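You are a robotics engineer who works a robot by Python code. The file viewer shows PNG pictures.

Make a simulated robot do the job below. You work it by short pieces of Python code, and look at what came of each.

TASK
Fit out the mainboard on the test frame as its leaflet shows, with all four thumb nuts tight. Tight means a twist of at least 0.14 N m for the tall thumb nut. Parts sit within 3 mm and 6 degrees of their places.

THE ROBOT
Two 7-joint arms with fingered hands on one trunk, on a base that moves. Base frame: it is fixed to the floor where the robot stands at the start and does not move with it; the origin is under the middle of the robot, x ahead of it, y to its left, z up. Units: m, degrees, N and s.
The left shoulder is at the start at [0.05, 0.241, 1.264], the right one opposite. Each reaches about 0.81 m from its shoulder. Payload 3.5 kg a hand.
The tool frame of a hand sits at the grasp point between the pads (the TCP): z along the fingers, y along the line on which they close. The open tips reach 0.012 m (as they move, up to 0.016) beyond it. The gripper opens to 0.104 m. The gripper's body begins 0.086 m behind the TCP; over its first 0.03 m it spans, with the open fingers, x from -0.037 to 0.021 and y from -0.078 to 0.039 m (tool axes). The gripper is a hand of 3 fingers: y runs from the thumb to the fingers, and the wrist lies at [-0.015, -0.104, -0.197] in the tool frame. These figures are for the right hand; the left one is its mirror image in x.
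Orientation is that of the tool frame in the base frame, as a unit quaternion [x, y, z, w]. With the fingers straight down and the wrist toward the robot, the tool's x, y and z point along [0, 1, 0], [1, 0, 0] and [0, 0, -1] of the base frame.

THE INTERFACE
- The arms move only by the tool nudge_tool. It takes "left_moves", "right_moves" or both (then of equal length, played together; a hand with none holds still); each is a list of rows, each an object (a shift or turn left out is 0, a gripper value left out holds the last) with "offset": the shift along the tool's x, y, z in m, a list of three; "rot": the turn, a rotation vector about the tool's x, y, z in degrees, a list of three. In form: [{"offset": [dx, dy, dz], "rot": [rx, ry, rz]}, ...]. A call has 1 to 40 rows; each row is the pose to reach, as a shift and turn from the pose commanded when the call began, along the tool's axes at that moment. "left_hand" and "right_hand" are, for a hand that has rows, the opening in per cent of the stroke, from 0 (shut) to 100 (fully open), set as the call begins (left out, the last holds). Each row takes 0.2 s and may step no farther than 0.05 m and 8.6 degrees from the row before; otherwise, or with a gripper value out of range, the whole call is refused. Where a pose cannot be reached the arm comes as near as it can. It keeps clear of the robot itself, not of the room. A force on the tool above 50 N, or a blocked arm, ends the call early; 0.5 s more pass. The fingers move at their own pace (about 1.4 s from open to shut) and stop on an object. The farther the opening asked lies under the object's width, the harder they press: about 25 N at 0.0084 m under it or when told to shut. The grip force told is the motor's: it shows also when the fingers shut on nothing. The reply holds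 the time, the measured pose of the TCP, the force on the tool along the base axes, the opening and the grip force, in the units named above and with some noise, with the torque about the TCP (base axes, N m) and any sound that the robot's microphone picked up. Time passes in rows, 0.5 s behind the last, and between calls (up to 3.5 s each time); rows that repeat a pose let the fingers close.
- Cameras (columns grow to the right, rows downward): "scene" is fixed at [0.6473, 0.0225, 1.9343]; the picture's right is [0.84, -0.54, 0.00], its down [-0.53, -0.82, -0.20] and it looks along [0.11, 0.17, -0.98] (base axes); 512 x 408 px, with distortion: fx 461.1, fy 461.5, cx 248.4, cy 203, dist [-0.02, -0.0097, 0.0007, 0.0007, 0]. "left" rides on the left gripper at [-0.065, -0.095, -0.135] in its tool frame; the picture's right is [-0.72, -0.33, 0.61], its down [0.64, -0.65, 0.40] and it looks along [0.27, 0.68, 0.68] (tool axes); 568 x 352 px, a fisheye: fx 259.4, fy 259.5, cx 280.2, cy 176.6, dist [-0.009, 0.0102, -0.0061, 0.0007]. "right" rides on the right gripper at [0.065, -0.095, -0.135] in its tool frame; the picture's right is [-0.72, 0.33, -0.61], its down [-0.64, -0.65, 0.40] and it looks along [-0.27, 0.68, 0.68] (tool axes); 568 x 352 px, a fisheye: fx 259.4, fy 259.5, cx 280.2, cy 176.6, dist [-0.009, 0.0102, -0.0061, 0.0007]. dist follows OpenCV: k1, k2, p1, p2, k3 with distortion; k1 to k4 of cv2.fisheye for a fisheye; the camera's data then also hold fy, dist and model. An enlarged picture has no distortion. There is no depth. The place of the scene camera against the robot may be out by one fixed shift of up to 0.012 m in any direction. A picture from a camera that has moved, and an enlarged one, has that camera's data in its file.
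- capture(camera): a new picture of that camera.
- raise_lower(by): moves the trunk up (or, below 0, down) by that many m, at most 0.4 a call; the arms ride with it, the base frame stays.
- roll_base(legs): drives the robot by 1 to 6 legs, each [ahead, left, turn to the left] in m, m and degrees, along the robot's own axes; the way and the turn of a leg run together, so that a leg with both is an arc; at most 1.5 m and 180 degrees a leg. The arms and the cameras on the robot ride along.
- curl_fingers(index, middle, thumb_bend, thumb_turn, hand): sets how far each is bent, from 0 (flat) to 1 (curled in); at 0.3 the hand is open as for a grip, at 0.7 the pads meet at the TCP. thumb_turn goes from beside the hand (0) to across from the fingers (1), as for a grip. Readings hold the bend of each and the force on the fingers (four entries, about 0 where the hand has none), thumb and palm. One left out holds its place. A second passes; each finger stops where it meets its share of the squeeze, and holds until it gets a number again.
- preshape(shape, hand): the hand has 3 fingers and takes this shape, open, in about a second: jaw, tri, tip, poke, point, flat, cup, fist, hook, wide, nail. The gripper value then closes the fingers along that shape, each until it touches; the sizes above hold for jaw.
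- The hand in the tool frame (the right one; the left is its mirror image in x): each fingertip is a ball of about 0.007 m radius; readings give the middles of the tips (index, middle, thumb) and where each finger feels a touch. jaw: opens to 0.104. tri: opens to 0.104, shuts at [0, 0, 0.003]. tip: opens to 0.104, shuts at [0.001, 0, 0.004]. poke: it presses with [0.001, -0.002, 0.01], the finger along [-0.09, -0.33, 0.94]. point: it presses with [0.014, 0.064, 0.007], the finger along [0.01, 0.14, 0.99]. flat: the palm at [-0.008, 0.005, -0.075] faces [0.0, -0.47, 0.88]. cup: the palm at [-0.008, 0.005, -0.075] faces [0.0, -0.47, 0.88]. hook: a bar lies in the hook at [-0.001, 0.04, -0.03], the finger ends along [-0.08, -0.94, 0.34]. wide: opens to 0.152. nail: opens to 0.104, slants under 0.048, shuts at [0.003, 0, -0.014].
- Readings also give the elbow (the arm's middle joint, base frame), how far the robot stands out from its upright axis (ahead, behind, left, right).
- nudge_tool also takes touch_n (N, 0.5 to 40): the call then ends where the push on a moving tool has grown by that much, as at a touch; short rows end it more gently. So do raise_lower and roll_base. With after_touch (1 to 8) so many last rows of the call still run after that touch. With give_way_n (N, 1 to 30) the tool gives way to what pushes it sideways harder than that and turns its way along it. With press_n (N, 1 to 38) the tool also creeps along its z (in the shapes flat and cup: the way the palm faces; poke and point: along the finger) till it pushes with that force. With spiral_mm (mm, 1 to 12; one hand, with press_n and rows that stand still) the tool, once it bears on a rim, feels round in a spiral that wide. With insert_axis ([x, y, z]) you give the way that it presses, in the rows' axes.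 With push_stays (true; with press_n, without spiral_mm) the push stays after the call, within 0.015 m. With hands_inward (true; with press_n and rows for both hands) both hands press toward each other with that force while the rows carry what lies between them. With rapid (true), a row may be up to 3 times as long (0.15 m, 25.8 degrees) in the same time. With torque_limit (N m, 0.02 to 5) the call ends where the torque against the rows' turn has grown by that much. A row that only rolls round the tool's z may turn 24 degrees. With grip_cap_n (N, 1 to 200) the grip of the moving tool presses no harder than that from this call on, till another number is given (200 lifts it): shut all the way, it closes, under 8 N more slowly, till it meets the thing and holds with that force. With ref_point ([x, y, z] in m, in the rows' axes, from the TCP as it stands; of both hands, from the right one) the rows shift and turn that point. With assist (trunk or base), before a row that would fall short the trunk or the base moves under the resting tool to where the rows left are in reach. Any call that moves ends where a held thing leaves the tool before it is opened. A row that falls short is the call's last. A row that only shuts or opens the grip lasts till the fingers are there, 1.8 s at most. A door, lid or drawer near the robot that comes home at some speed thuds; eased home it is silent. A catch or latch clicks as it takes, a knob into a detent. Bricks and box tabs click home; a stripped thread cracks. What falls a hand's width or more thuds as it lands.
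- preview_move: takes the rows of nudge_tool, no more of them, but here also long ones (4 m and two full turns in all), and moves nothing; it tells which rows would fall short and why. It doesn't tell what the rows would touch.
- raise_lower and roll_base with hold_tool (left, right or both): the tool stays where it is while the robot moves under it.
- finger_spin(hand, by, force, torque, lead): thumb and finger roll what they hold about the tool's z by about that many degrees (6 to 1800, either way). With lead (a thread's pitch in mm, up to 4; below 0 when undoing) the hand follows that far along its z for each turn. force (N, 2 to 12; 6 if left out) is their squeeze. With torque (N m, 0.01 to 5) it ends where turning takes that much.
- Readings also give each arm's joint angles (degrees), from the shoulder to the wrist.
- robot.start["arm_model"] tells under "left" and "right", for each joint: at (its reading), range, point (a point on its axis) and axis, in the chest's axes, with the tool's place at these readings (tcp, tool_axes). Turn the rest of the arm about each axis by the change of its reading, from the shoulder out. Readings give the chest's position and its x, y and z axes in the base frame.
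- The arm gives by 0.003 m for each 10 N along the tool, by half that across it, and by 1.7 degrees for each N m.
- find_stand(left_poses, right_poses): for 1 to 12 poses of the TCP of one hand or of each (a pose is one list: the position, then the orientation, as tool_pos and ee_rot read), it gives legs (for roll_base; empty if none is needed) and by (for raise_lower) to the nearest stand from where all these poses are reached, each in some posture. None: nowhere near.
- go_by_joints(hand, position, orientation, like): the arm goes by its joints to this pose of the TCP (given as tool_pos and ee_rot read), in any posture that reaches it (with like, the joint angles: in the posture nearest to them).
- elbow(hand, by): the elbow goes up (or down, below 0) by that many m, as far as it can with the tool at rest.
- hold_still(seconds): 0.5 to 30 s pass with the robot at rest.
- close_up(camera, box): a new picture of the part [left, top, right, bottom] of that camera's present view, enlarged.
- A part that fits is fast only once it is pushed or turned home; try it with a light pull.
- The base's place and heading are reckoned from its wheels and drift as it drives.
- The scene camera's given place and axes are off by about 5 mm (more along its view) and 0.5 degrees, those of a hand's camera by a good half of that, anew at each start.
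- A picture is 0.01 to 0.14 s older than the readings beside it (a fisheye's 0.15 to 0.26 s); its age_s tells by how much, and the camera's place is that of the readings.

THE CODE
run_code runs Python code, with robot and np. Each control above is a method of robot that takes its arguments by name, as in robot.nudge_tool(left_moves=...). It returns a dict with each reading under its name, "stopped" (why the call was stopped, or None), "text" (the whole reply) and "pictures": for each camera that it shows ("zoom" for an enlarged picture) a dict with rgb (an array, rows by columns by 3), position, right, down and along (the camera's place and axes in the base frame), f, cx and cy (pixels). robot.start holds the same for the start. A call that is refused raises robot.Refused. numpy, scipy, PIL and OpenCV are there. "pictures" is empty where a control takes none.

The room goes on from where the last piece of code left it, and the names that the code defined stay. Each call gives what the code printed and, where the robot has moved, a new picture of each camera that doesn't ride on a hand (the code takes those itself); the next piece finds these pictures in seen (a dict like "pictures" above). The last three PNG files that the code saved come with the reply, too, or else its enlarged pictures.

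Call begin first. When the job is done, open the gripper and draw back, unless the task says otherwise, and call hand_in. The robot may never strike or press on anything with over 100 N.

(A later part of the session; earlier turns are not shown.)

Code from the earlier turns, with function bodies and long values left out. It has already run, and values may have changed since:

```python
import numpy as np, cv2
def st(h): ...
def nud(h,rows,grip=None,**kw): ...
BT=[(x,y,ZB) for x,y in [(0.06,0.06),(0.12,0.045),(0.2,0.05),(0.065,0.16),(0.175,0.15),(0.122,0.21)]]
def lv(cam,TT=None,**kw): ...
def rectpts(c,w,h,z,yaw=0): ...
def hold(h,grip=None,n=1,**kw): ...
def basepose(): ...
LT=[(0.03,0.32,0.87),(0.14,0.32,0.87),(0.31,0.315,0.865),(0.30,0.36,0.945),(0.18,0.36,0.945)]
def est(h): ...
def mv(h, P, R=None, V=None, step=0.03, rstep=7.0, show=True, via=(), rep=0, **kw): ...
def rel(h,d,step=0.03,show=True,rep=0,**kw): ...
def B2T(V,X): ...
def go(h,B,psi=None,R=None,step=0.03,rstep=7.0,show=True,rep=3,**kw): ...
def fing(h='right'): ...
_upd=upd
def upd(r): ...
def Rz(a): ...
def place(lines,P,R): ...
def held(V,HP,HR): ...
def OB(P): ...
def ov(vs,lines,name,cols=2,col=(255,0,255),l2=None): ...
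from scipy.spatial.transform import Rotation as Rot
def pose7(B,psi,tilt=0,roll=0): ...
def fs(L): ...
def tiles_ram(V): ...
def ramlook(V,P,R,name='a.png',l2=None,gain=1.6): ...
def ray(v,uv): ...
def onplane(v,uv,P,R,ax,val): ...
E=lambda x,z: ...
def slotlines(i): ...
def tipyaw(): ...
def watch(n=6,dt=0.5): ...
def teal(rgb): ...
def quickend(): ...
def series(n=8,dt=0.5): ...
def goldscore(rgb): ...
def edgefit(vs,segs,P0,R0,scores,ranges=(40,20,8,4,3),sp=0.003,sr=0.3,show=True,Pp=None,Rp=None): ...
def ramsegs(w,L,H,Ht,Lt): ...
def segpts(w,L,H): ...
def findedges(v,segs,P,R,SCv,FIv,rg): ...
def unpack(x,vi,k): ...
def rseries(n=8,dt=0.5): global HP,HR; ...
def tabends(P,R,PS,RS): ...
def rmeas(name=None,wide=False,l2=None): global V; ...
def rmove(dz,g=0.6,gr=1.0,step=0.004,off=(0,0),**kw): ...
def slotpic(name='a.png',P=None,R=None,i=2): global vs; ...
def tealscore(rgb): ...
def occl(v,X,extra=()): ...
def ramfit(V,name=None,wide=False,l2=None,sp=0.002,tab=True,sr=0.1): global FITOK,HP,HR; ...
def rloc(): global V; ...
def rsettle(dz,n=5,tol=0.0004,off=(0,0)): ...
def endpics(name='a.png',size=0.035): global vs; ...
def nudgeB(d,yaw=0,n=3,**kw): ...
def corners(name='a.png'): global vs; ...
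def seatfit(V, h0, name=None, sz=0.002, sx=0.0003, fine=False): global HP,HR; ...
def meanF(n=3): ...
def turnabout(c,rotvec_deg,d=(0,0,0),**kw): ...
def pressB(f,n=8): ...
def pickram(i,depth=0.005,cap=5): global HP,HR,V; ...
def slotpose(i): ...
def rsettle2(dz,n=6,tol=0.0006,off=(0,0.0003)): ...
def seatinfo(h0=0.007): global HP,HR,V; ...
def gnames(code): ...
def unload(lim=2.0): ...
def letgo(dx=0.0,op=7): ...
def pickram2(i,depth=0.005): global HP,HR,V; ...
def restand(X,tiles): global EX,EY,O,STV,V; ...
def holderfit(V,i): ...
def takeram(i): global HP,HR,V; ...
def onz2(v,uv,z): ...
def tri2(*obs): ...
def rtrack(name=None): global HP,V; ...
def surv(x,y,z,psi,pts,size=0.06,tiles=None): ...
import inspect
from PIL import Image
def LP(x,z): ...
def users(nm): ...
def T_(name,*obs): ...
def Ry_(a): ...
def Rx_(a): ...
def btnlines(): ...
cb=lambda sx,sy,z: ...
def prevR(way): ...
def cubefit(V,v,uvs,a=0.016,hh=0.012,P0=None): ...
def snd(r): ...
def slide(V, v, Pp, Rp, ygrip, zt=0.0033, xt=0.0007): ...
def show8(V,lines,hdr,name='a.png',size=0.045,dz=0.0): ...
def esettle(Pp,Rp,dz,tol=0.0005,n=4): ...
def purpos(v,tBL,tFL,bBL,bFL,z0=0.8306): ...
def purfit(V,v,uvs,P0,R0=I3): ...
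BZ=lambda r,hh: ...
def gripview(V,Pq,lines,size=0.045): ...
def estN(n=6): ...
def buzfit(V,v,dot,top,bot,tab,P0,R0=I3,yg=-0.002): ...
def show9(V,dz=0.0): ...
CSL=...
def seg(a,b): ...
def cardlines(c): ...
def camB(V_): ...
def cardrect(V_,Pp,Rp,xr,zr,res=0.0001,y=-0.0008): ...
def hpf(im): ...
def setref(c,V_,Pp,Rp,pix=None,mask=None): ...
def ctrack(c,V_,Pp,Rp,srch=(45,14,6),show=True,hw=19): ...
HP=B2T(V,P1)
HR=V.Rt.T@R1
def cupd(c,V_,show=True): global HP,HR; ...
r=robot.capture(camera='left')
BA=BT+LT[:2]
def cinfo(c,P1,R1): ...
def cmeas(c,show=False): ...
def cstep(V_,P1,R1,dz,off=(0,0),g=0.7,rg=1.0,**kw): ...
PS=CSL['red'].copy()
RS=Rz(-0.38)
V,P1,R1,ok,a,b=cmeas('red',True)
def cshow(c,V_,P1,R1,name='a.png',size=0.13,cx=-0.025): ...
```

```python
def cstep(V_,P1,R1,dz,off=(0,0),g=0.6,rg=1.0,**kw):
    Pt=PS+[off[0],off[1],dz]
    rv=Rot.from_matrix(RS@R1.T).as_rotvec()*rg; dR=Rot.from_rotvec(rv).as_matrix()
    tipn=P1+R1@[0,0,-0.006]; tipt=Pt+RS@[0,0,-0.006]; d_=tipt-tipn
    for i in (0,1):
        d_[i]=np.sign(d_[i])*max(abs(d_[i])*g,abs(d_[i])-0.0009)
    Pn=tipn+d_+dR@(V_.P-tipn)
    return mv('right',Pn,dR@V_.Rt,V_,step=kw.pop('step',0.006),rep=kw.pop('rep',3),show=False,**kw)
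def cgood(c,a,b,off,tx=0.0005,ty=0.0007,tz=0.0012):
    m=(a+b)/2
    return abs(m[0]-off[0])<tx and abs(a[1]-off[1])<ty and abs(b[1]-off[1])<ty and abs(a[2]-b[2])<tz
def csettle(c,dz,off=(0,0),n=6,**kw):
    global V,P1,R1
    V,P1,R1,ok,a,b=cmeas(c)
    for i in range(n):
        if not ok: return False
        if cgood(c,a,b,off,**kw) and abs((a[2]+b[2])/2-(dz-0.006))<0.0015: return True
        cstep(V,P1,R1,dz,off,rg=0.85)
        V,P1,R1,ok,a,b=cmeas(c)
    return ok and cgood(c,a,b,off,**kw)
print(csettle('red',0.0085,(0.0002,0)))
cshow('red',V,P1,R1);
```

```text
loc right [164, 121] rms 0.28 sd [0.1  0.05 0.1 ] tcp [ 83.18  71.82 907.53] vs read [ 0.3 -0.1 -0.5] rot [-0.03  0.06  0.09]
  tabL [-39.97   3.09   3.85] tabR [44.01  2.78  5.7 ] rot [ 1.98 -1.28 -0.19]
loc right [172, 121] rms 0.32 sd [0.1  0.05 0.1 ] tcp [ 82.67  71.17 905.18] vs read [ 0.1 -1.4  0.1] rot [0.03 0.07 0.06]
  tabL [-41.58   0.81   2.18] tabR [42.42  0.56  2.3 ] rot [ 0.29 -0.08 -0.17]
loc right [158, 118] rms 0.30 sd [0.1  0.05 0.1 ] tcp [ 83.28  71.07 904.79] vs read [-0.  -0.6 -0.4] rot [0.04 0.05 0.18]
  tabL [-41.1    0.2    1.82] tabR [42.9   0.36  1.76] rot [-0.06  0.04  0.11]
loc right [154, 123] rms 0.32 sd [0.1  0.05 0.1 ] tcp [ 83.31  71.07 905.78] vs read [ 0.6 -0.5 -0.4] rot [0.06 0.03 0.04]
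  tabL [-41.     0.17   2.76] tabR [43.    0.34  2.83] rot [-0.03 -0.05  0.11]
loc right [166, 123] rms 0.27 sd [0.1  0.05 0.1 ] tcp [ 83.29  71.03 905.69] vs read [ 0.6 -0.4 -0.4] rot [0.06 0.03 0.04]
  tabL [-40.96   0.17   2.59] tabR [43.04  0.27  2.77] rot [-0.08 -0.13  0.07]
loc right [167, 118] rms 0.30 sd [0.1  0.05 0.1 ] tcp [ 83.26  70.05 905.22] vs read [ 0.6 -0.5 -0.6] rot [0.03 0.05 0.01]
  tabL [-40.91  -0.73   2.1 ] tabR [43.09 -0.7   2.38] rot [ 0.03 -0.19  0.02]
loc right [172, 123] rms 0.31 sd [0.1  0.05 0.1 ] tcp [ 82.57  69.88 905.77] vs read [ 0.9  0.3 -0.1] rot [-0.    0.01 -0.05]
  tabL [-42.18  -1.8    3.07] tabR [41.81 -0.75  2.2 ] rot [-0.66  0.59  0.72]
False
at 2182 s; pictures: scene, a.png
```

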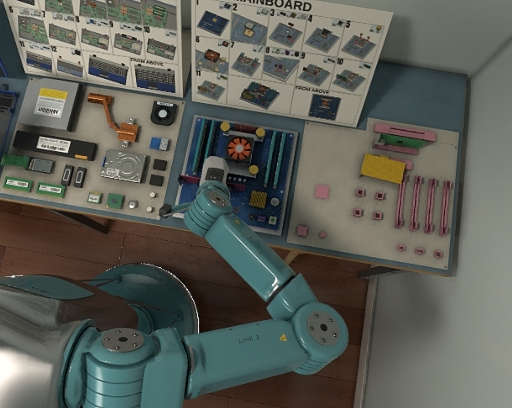

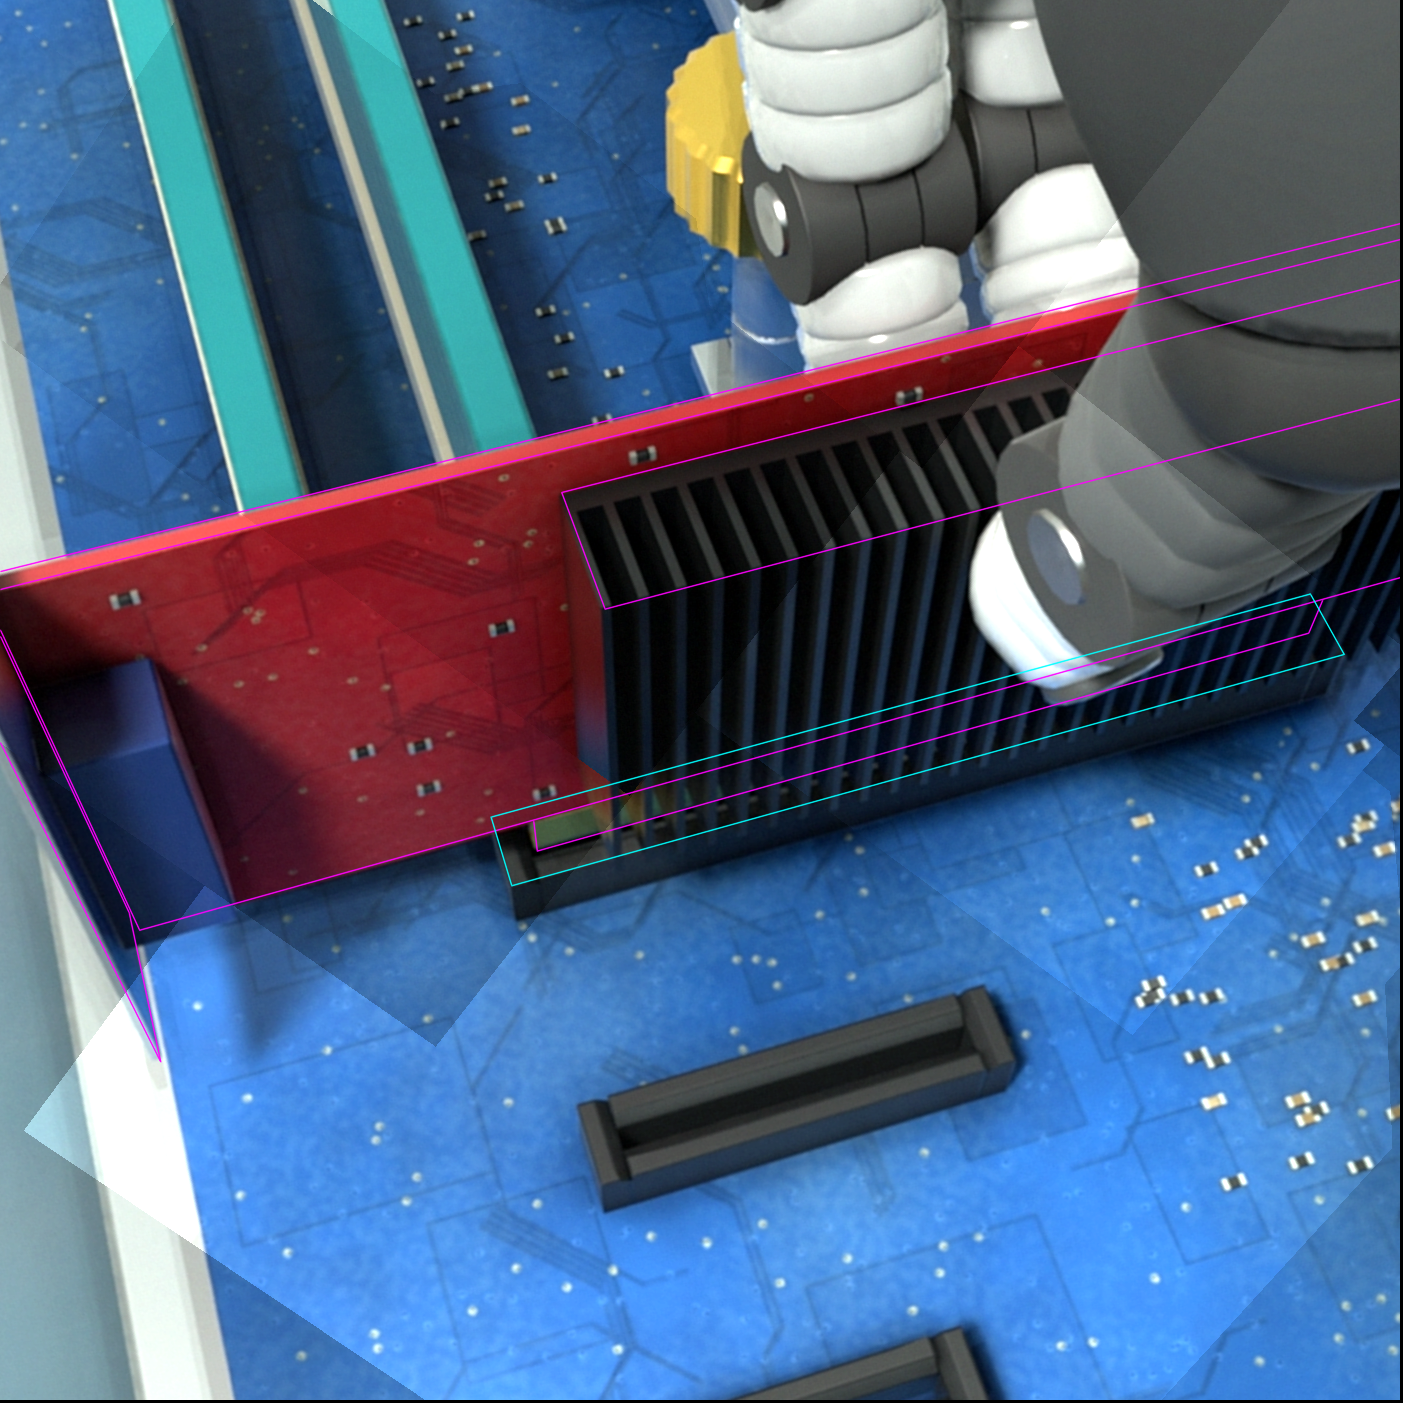

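```python
def cdown(c,d=0.006,tn=2.5):
    global V,P1,R1
    rel('right',(0,0,-d),step=0.0007,touch_n=tn,show=False)
    V,P1,R1,ok,a,b=cmeas(c); return a,b
g_=csettle('red',0.008,(0.0002,0),n=7,tx=0.0006,ty=0.0008)
print(g_)
if g_:
    cdown('red'); fing()
cshow('red',V,P1,R1,size=0.09,cx=-0.02);
```

```text
loc right [170, 124] rms 0.33 sd [0.1  0.05 0.1 ] tcp [ 82.55  69.88 905.77] vs read [ 0.9  0.3 -0.1] rot [-0.   -0.01 -0.05]
  tabL [-42.19  -1.8    3.06] tabR [41.8  -0.75  2.21] rot [-0.66  0.58  0.72]
loc right [158, 119] rms 0.31 sd [0.1  0.05 0.1 ] tcp [ 82.42  71.15 905.2 ] vs read [ 1.   0.3 -0.2] rot [ 0.03  0.01 -0.01]
  tabL [-42.48   0.72   2.82] tabR [41.51  0.75  1.62] rot [0.21 0.82 0.02]
loc right [165, 125] rms 0.29 sd [0.1  0.05 0.1 ] tcp [ 81.81  70.55 904.49] vs read [ 0.8 -0.8 -0.5] rot [0.1  0.02 0.13]
  tabL [-42.15  -0.29   1.33] tabR [41.85 -0.2   1.62] rot [-0.17 -0.2   0.06]
True
loc right [173, 118] rms 0.31 sd [0.1  0.05 0.1 ] tcp [ 81.    70.39 902.49] vs read [-1.6 -0.7 -1. ] rot [-0.02  0.05  0.04]
  tabL [-42.8    0.24  -0.61] tabR [41.2   0.6  -0.09] rot [ 0.71 -0.36  0.24]
jaw open 0.0074 grip 7.0 ff [4.1, 2.5, 0.0, 0.0, 6.6, 0.1] tips [[5.8, 10.8, 4.0], [-11.0, 11.5, 3.2], [0.4, -12.6, 3.2]] touch [[0.0065, 0.0055, 0.0038], [-0.0114, 0.0053, 0.004], [0.0, -0.0066, 0.0027]]
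at 2186 s; pictures: scene, a.png
```

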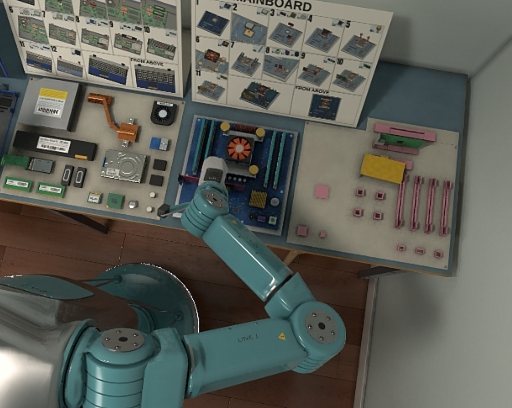

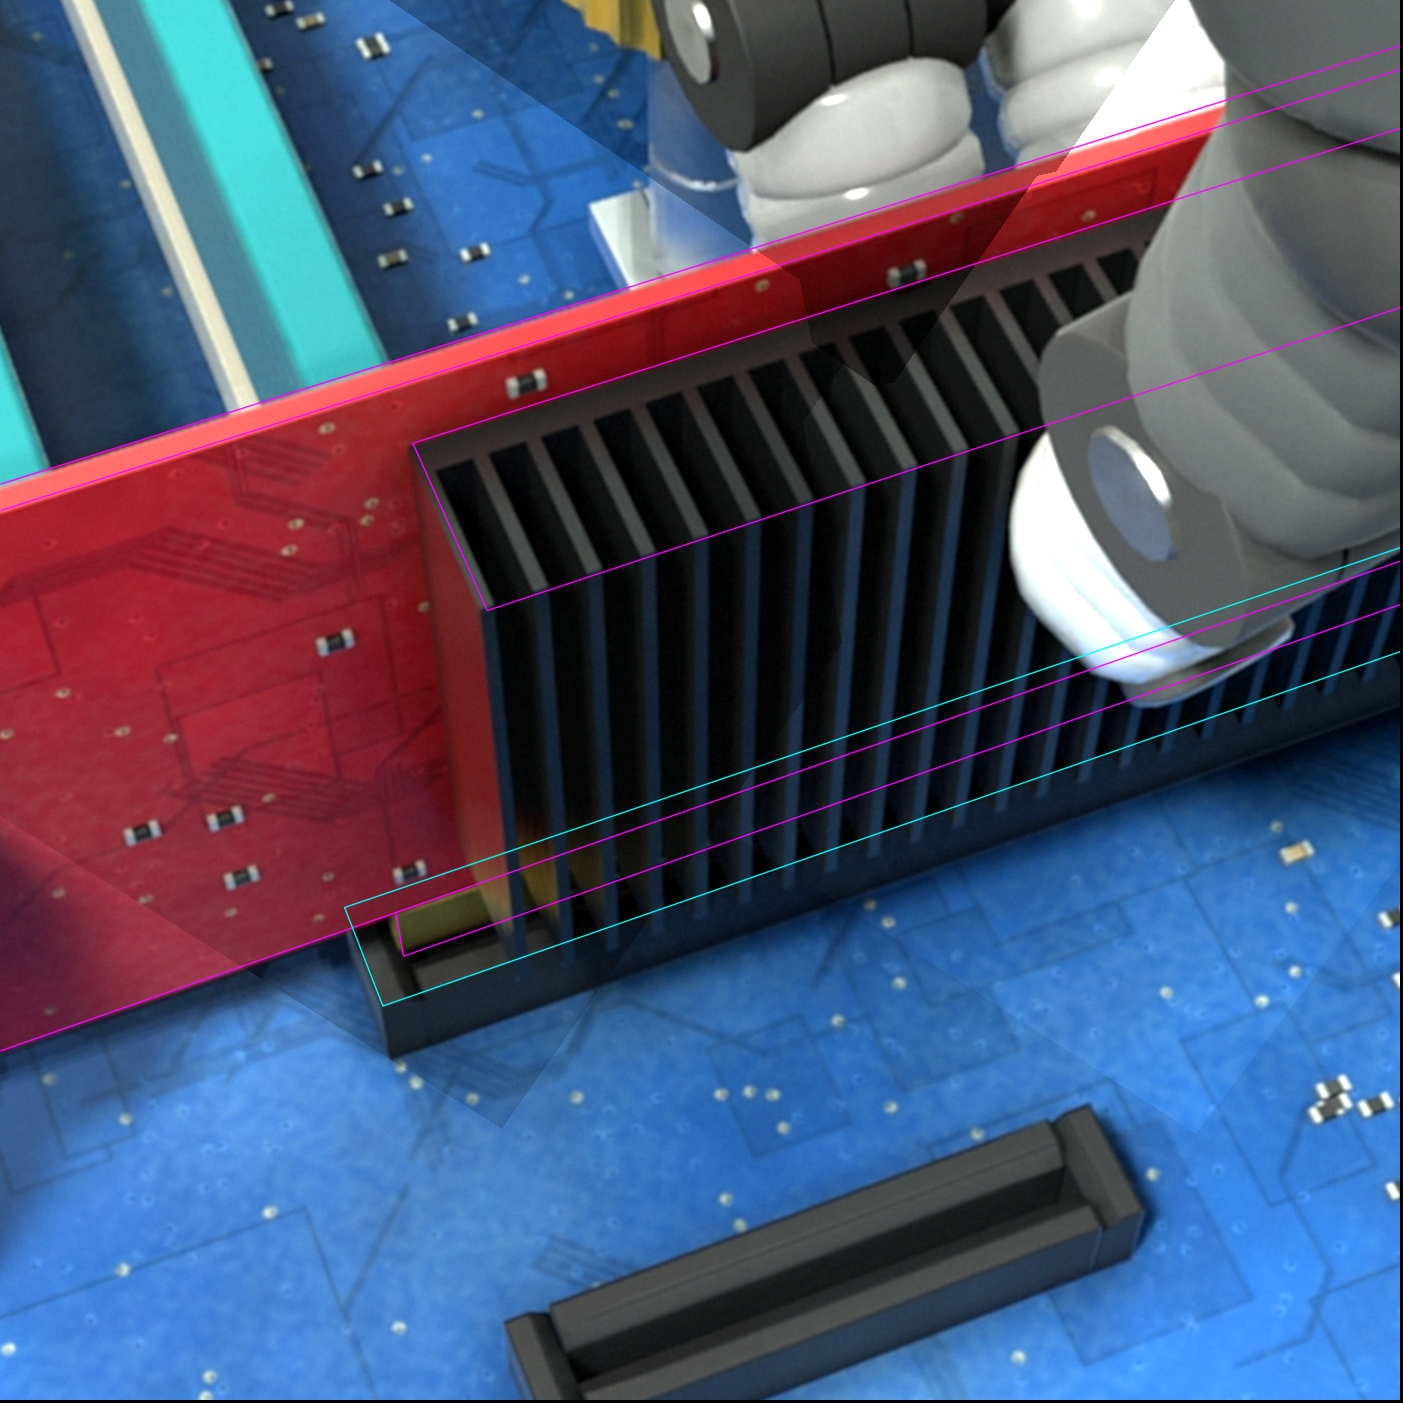

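```python
nudgeB([0.001,0.0,0])
V,P1,R1,ok,a,b=cmeas('red')
pressB(4,6)
V,P1,R1,ok,a,b=cmeas('red'); st('right'); fing()
cshow('red',V,P1,R1,size=0.09,cx=-0.02);
```

```text
loc right [155, 119] rms 0.32 sd [0.1  0.05 0.1 ] tcp [ 83.03  70.88 902.25] vs read [ 0.2 -1.  -0.5] rot [-0.01  0.07  0.02]
  tabL [-42.74   0.51   0.94] tabR [41.22  0.26 -1.62] rot [-0.16  1.74 -0.17]
loc right [165, 123] rms 0.29 sd [0.1  0.04 0.1 ] tcp [ 82.53  71.27 900.73] vs read [ 0.5 -0.1  0.4] rot [0.03 0.03 0.01]
  tabL [-42.71   0.59  -0.31] tabR [41.28  0.19 -2.  ] rot [-0.39  1.16 -0.27]
right B [ 82.3  71.6 901. ] psi 89.6 z [-0.023 -0.002 -1.   ] F [-0.1  1.   2.7] T [ 0.01 -0.    0.  ] open 0.0106 grip 7.3 q [29, 64, -53, 125, 24, -64, 64] elb [ 310. -210. 1143.] stop None
jaw open 0.0106 grip 7.3 ff [4.5, 3.0, 0.0, 0.0, 7.5, 0.1] tips [[5.8, 10.8, 4.0], [-11.0, 11.5, 3.2], [-0.5, -12.0, 1.8]] touch [[0.0062, 0.0065, 0.0044], [-0.0099, 0.0059, 0.0045], [0.0003, -0.0065, 0.0019]]
at 2189 s; pictures: scene, a.png
```

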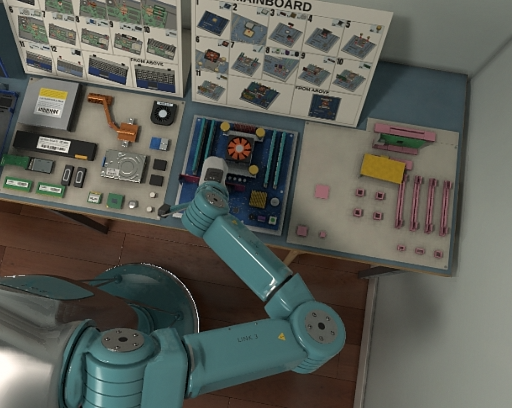

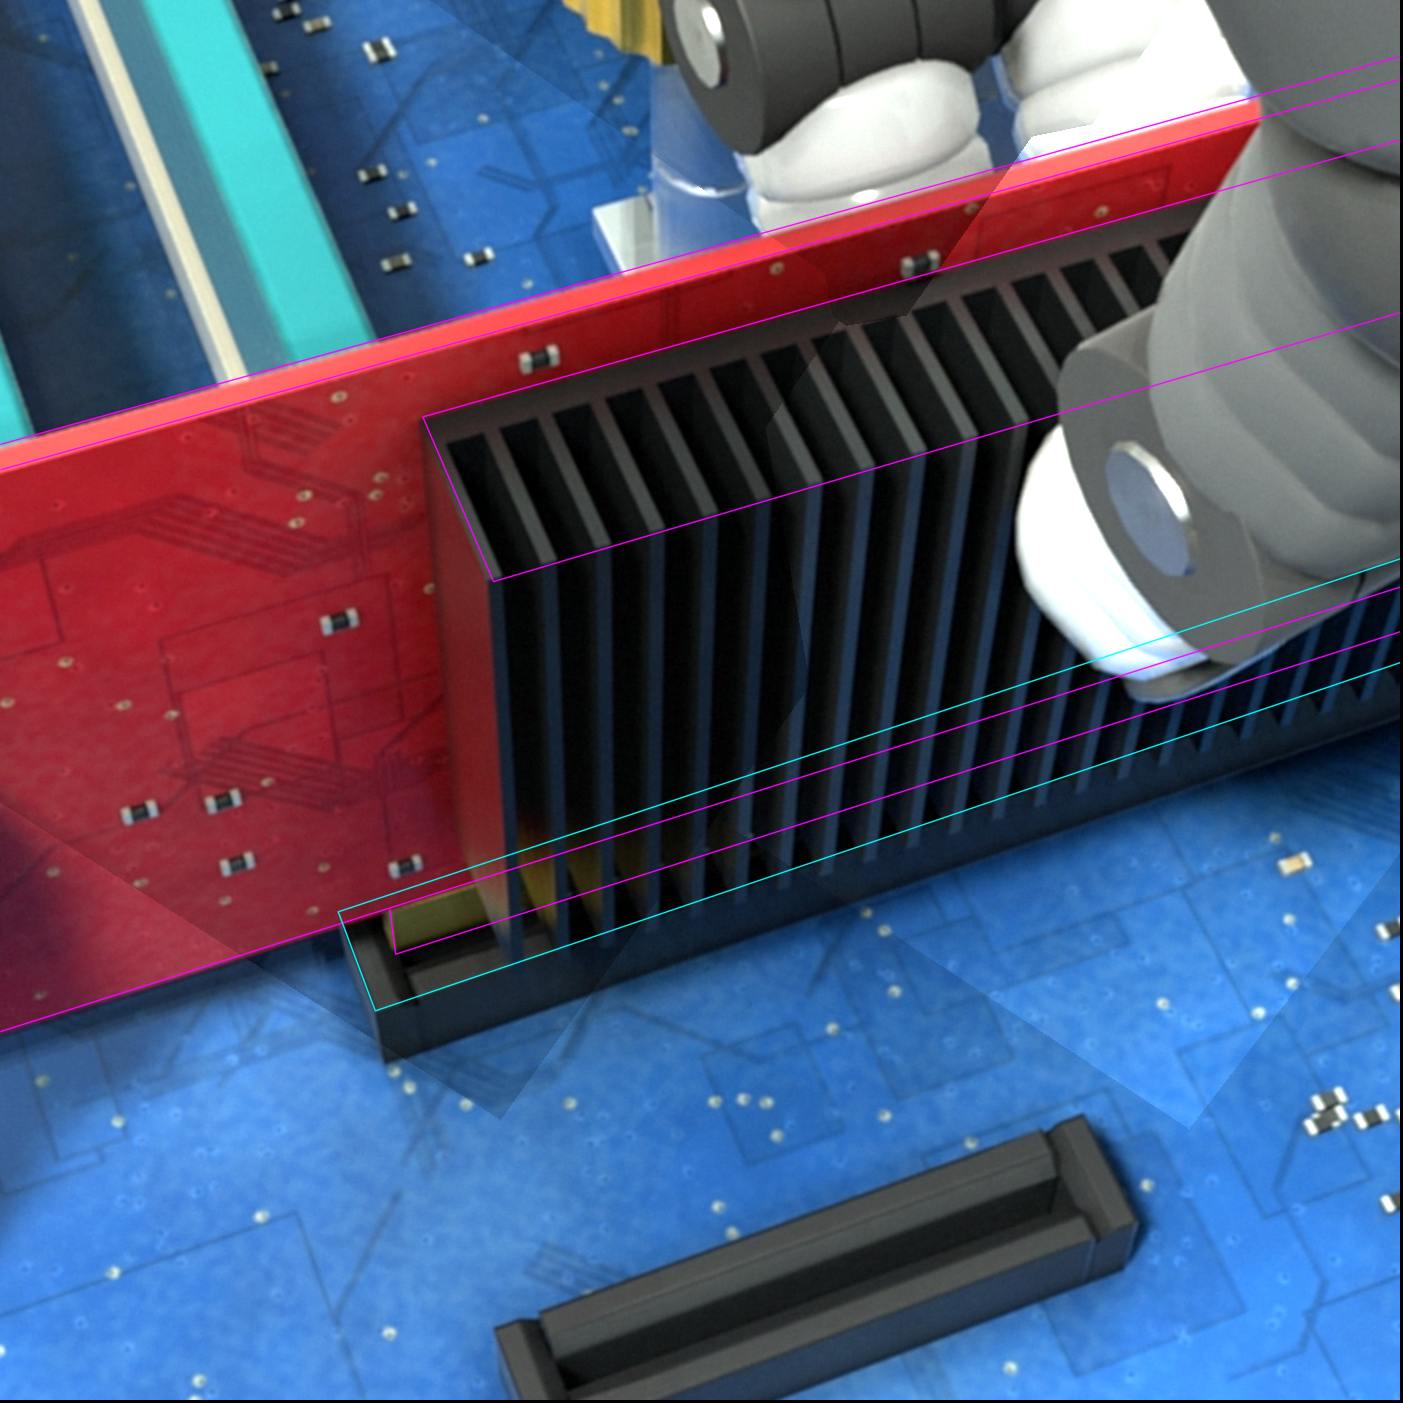

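```python
rel('right',(0,0,0.003),step=0.001,rep=2,show=False)
g_=csettle('red',0.0068,(0.0004,0),n=7,tx=0.0004,ty=0.0008,tz=0.0015)
print(g_)
if g_:
    cdown('red',0.004); fing()
cshow('red',V,P1,R1,size=0.09,cx=-0.02);
```

```text
loc right [161, 118] rms 0.32 sd [0.1  0.05 0.1 ] tcp [ 82.68  70.68 901.42] vs read [ 0.5 -0.9 -1.4] rot [ 0.03  0.1  -0.15]
  tabL [-42.73   0.66  -0.13] tabR [41.24  0.13 -2.1 ] rot [ 0.14  1.35 -0.36]
loc right [162, 123] rms 0.29 sd [0.1  0.05 0.1 ] tcp [ 82.24  70.02 904.  ] vs read [ 0.  -0.6 -0.1] rot [ 0.02 -0.    0.09]
  tabL [-40.9    1.23   0.27] tabR [42.98 -2.68  2.39] rot [-0.04 -1.44 -2.67]
loc right [166, 115] rms 0.30 sd [0.1  0.05 0.1 ] tcp [ 83.49  70.82 904.46] vs read [ 0.1 -0.1  0.1] rot [0.05 0.05 0.02]
  tabL [-40.96   0.05   1.65] tabR [43.04  0.4   1.91] rot [ 0.1  -0.17  0.24]
loc right [164, 116] rms 0.31 sd [0.1  0.05 0.1 ] tcp [ 83.56  70.74 903.18] vs read [ 1.3 -1.4  0.1] rot [-0.01  0.04  0.1 ]
  tabL [-40.73   0.22   0.32] tabR [43.27  0.63  0.84] rot [ 0.3  -0.36  0.28]
loc right [163, 115] rms 0.29 sd [0.1  0.05 0.1 ] tcp [ 83.29  70.77 903.11] vs read [ 0.6 -1.  -0.3] rot [-0.07  0.01  0.04]
  tabL [-40.85  -0.66   0.13] tabR [43.12  1.43  0.8 ] rot [ 0.15 -0.46  1.43]
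loc right [165, 121] rms 0.31 sd [0.1  0.05 0.1 ] tcp [ 82.39  70.44 903.68] vs read [ 1.  -1.7  0.1] rot [ 0.04  0.09 -0.01]
  tabL [-42.55  -0.29   1.3 ] tabR [41.44  1.05  0.55] rot [0.55 0.51 0.91]
loc right [167, 120] rms 0.28 sd [0.1  0.05 0.1 ] tcp [ 83.49  70.56 903.28] vs read [ 1.  -1.4 -0.9] rot [0.05 0.07 0.06]
  tabL [-42.58  -0.13   2.02] tabR [41.37  0.85 -0.8 ] rot [0.45 1.93 0.66]
loc right [155, 126] rms 0.32 sd [0.1  0.05 0.1 ] tcp [ 82.01  71.25 903.88] vs read [ 0.9 -0.  -1. ] rot [-0.06  0.05  0.09]
  tabL [-42.25   0.94   0.96] tabR [41.74 -0.46  1.18] rot [-0.52 -0.14 -0.96]
False
at 2197 s; pictures: scene, a.png
```

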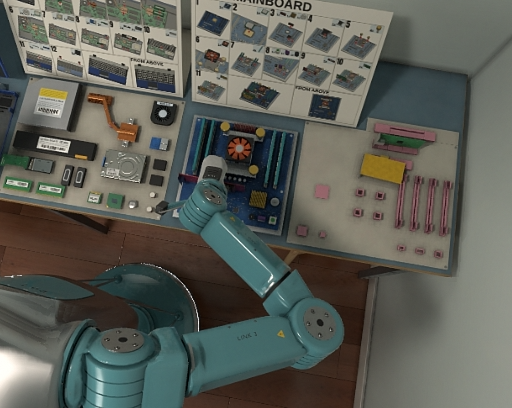

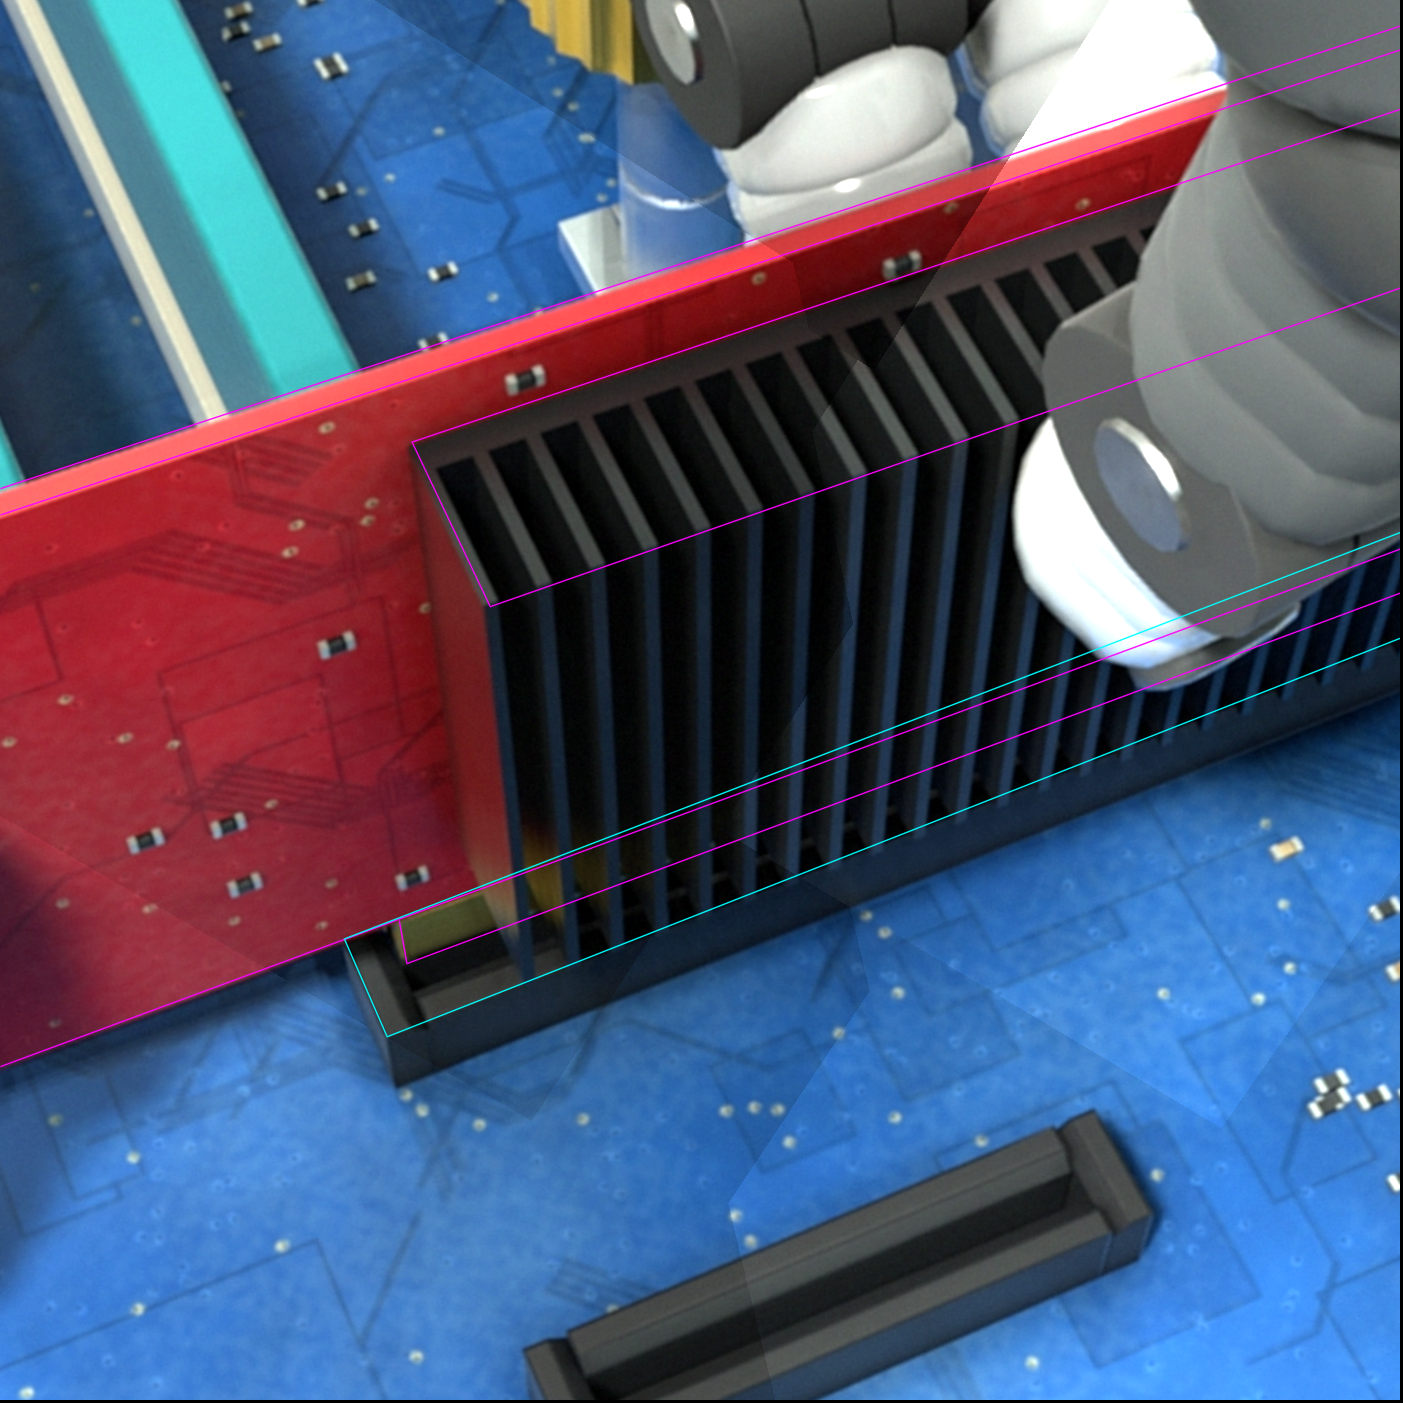

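```python
nudgeB([0.0006,0,0],yaw=0.7)
V,P1,R1,ok,a,b=cmeas('red')
cdown('red',0.004,2.0)
pressB(3,5)
V,P1,R1,ok,a,b=cmeas('red'); st('right'); fing()
```

```text
loc right [171, 123] rms 0.32 sd [0.1  0.05 0.1 ] tcp [ 82.95  71.47 904.04] vs read [ 0.8 -0.1  0.2] rot [ 0.01 -0.08  0.05]
  tabL [-41.18  -0.19   0.84] tabR [42.82 -0.24  1.41] rot [-1.24 -0.38 -0.04]
loc right [155, 118] rms 0.32 sd [0.1  0.05 0.1 ] tcp [ 82.24  71.51 902.93] vs read [ 0.4 -0.9 -0.1] rot [-0.    0.04  0.01]
  tabL [-40.82   0.55  -1.27] tabR [43.15  0.16  1.02] rot [-0.66 -1.56 -0.28]
loc right [177, 120] rms 0.33 sd [0.1  0.05 0.1 ] tcp [ 82.54  71.2  902.13] vs read [ 0.4 -1.3 -0. ] rot [0.03 0.04 0.04]
  tabL [-40.88   1.11  -1.36] tabR [43.08 -0.4   0.62] rot [-0.25 -1.34 -1.03]
right B [ 81.6  72.7 902.3] psi 89.9 z [-0.005 -0.026 -1.   ] F [ 1.5 -0.6  2.1] T [-0.   -0.01  0.01] open 0.0094 grip 7.0 q [30, 63, -53, 125, 25, -66, 62] elb [ 308. -209. 1141.] stop None
jaw open 0.0094 grip 7.0 ff [4.2, 2.6, 0.0, 0.0, 7.0, 0.0] tips [[5.8, 10.8, 4.0], [-10.0, 10.5, 3.6], [0.5, -11.7, 2.7]] touch [[0.0056, 0.0058, 0.004], [-0.0095, 0.0055, 0.0037], [0.0004, -0.0077, 0.0027]]
at 2200 s; pictures: scene, 6403_zoom.png, 6404_zoom.png, 6405_zoom.png
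```

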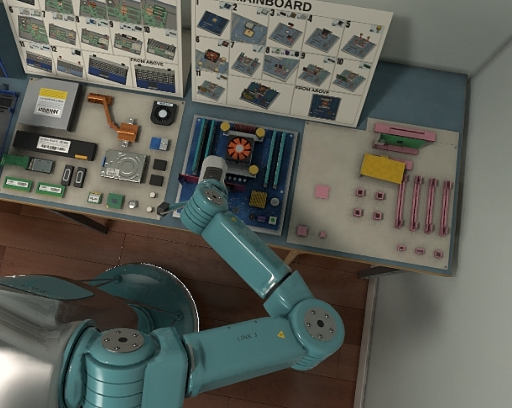

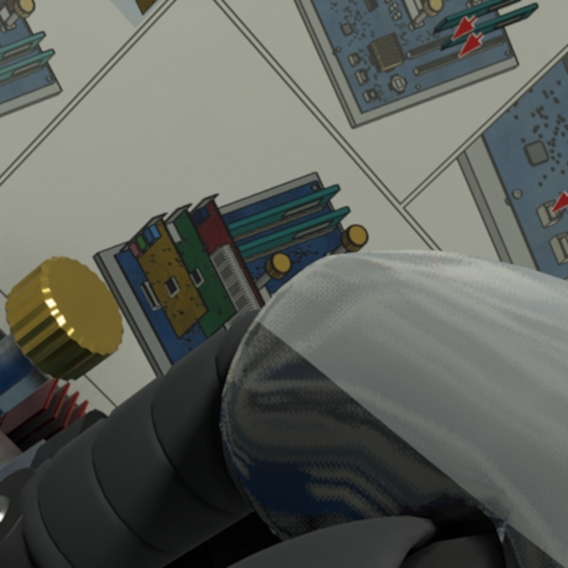

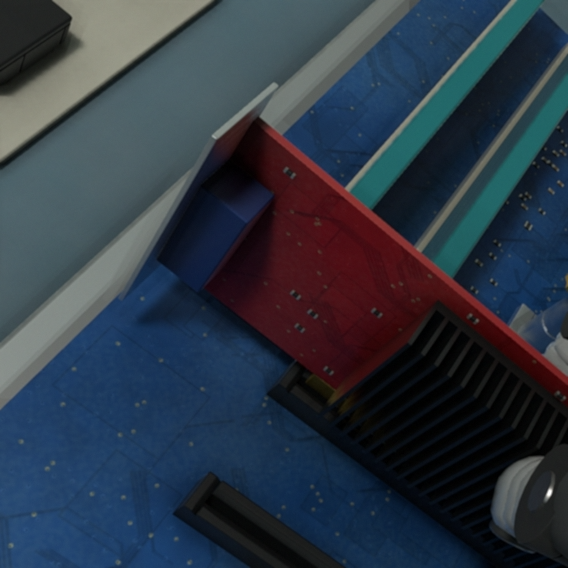

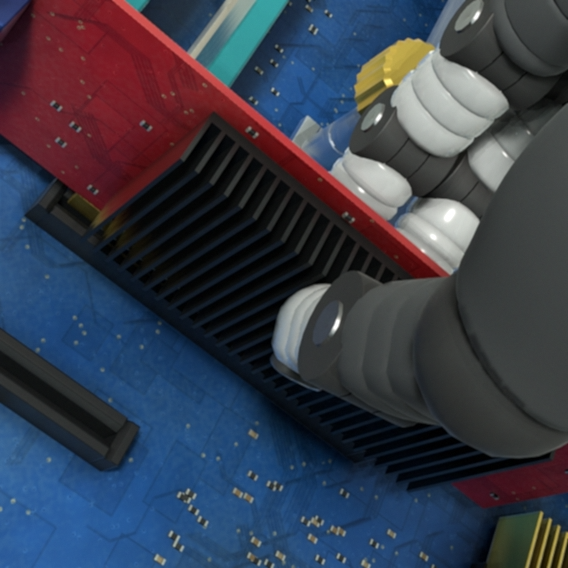

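```python
def rock(rv,d=(0,0,0),f=2.0,n=4,hold_n=3):
    V_=est('right'); r_=V_.Rt.T@np.array(rv,float); o_=V_.Rt.T@np.array(d,float); ax=V_.Rt.T@np.array([0,0,-1.0])
    rows=[{'offset':[float(x_) for x_ in o_*min(1,(i+1)/n)],'rot':[float(x_) for x_ in r_*min(1,(i+1)/n)]} for i in range(n+hold_n)]
    r=nud(right_moves=rows,press_n=f,insert_axis=[float(x_) for x_ in ax]) if False else robot.nudge_tool(right_moves=rows,press_n=f,insert_axis=[float(x_) for x_ in ax])
    s_=[l for l in r['text'].split('\n') if l.startswith('heard') or l.startswith('stopped')]
    if s_ or r['stopped']: print('  >>',s_,r['stopped'])
    return r
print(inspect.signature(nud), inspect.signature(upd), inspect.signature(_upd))
r=rock((0,2.5,0.6),(-0.0004,0,0),f=1.5)
hold('right',None,1)
V,P1,R1,ok,a,b=cmeas('red'); st('right'); fing()
```

```text
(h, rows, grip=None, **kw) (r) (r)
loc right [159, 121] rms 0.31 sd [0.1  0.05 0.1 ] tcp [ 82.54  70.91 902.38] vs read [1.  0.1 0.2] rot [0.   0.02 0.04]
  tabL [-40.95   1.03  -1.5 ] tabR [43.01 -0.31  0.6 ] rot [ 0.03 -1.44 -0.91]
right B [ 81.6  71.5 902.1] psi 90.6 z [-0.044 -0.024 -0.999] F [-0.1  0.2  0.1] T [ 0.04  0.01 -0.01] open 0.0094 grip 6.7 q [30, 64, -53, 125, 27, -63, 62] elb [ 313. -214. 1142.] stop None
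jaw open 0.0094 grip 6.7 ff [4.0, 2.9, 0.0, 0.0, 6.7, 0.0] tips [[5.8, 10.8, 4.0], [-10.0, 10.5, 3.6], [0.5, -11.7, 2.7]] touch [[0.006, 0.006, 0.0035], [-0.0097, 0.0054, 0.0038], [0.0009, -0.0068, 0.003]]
at 2203 s; pictures: scene, 6418_zoom.png, 6419_zoom.png, 6420_zoom.png
```

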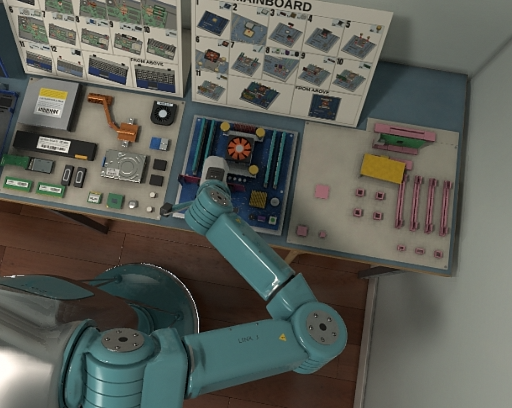

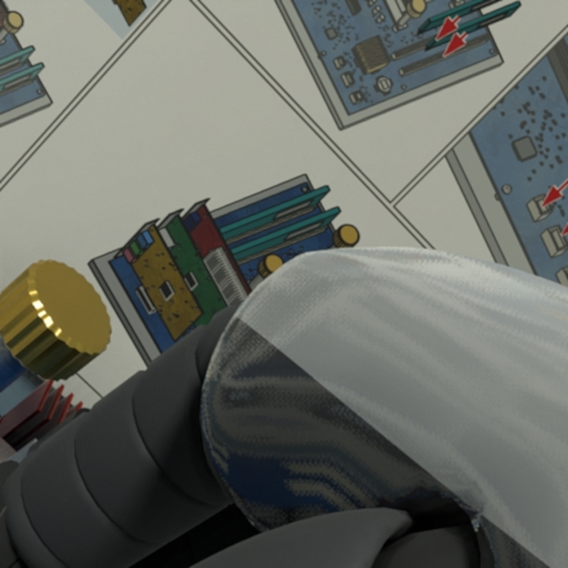

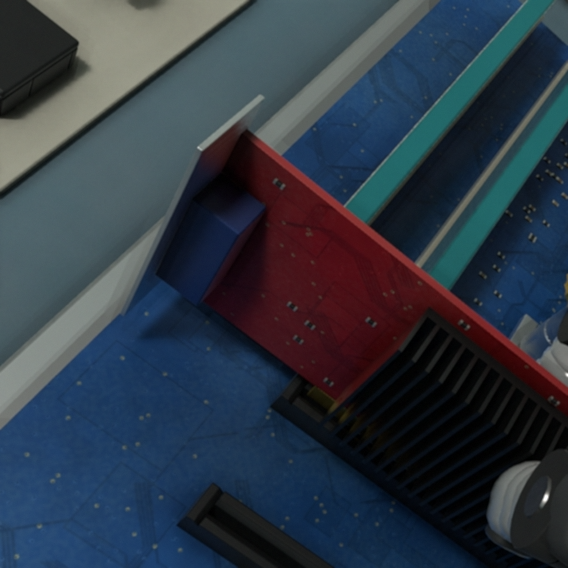

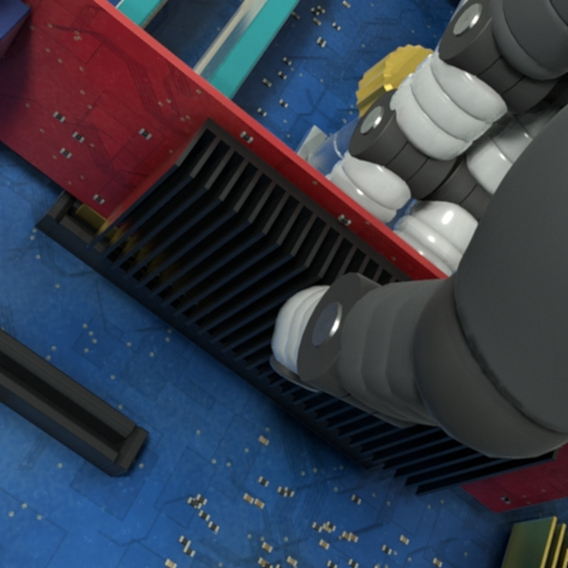

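```python
def rock(rv,d=(0,0,0),f=2.0,n=4,hold_n=3):
    V_=est('right'); r_=V_.Rt.T@np.array(rv,float); o_=V_.Rt.T@np.array(d,float); ax=V_.Rt.T@np.array([0,0,-1.0])
    rows=[{'offset':[float(x_) for x_ in o_*min(1,(i+1)/n)],'rot':[float(x_) for x_ in r_*min(1,(i+1)/n)]} for i in range(n+hold_n)]
    return nud('right',rows,press_n=f,insert_axis=[float(x_) for x_ in ax])
def ends(c,name='a.png',g=3.5):
    tb={'red':0.042,'green':0.017,'yellow':0.010}[c]
    vs_=[V.look(PS+RS@[s_*tb,0,0.002],0.022,None,n=900,gain=g) for s_ in (-1,1)]
    ov(vs_,place(cardlines(c),P1,R1),name,cols=2,l2=[rectpts(PS[:2],2*tb+0.0067,0.0081,PS[2],-0.38),rectpts(PS[:2],2*tb+0.0007,0.0022,PS[2]-0.00135,-0.38)])
    Image.fromarray(np.hstack([v_['rgb'] for v_ in vs_])).save('b.png')
ends('red')
```

```text
at 2203 s; pictures: a.png, b.png
```

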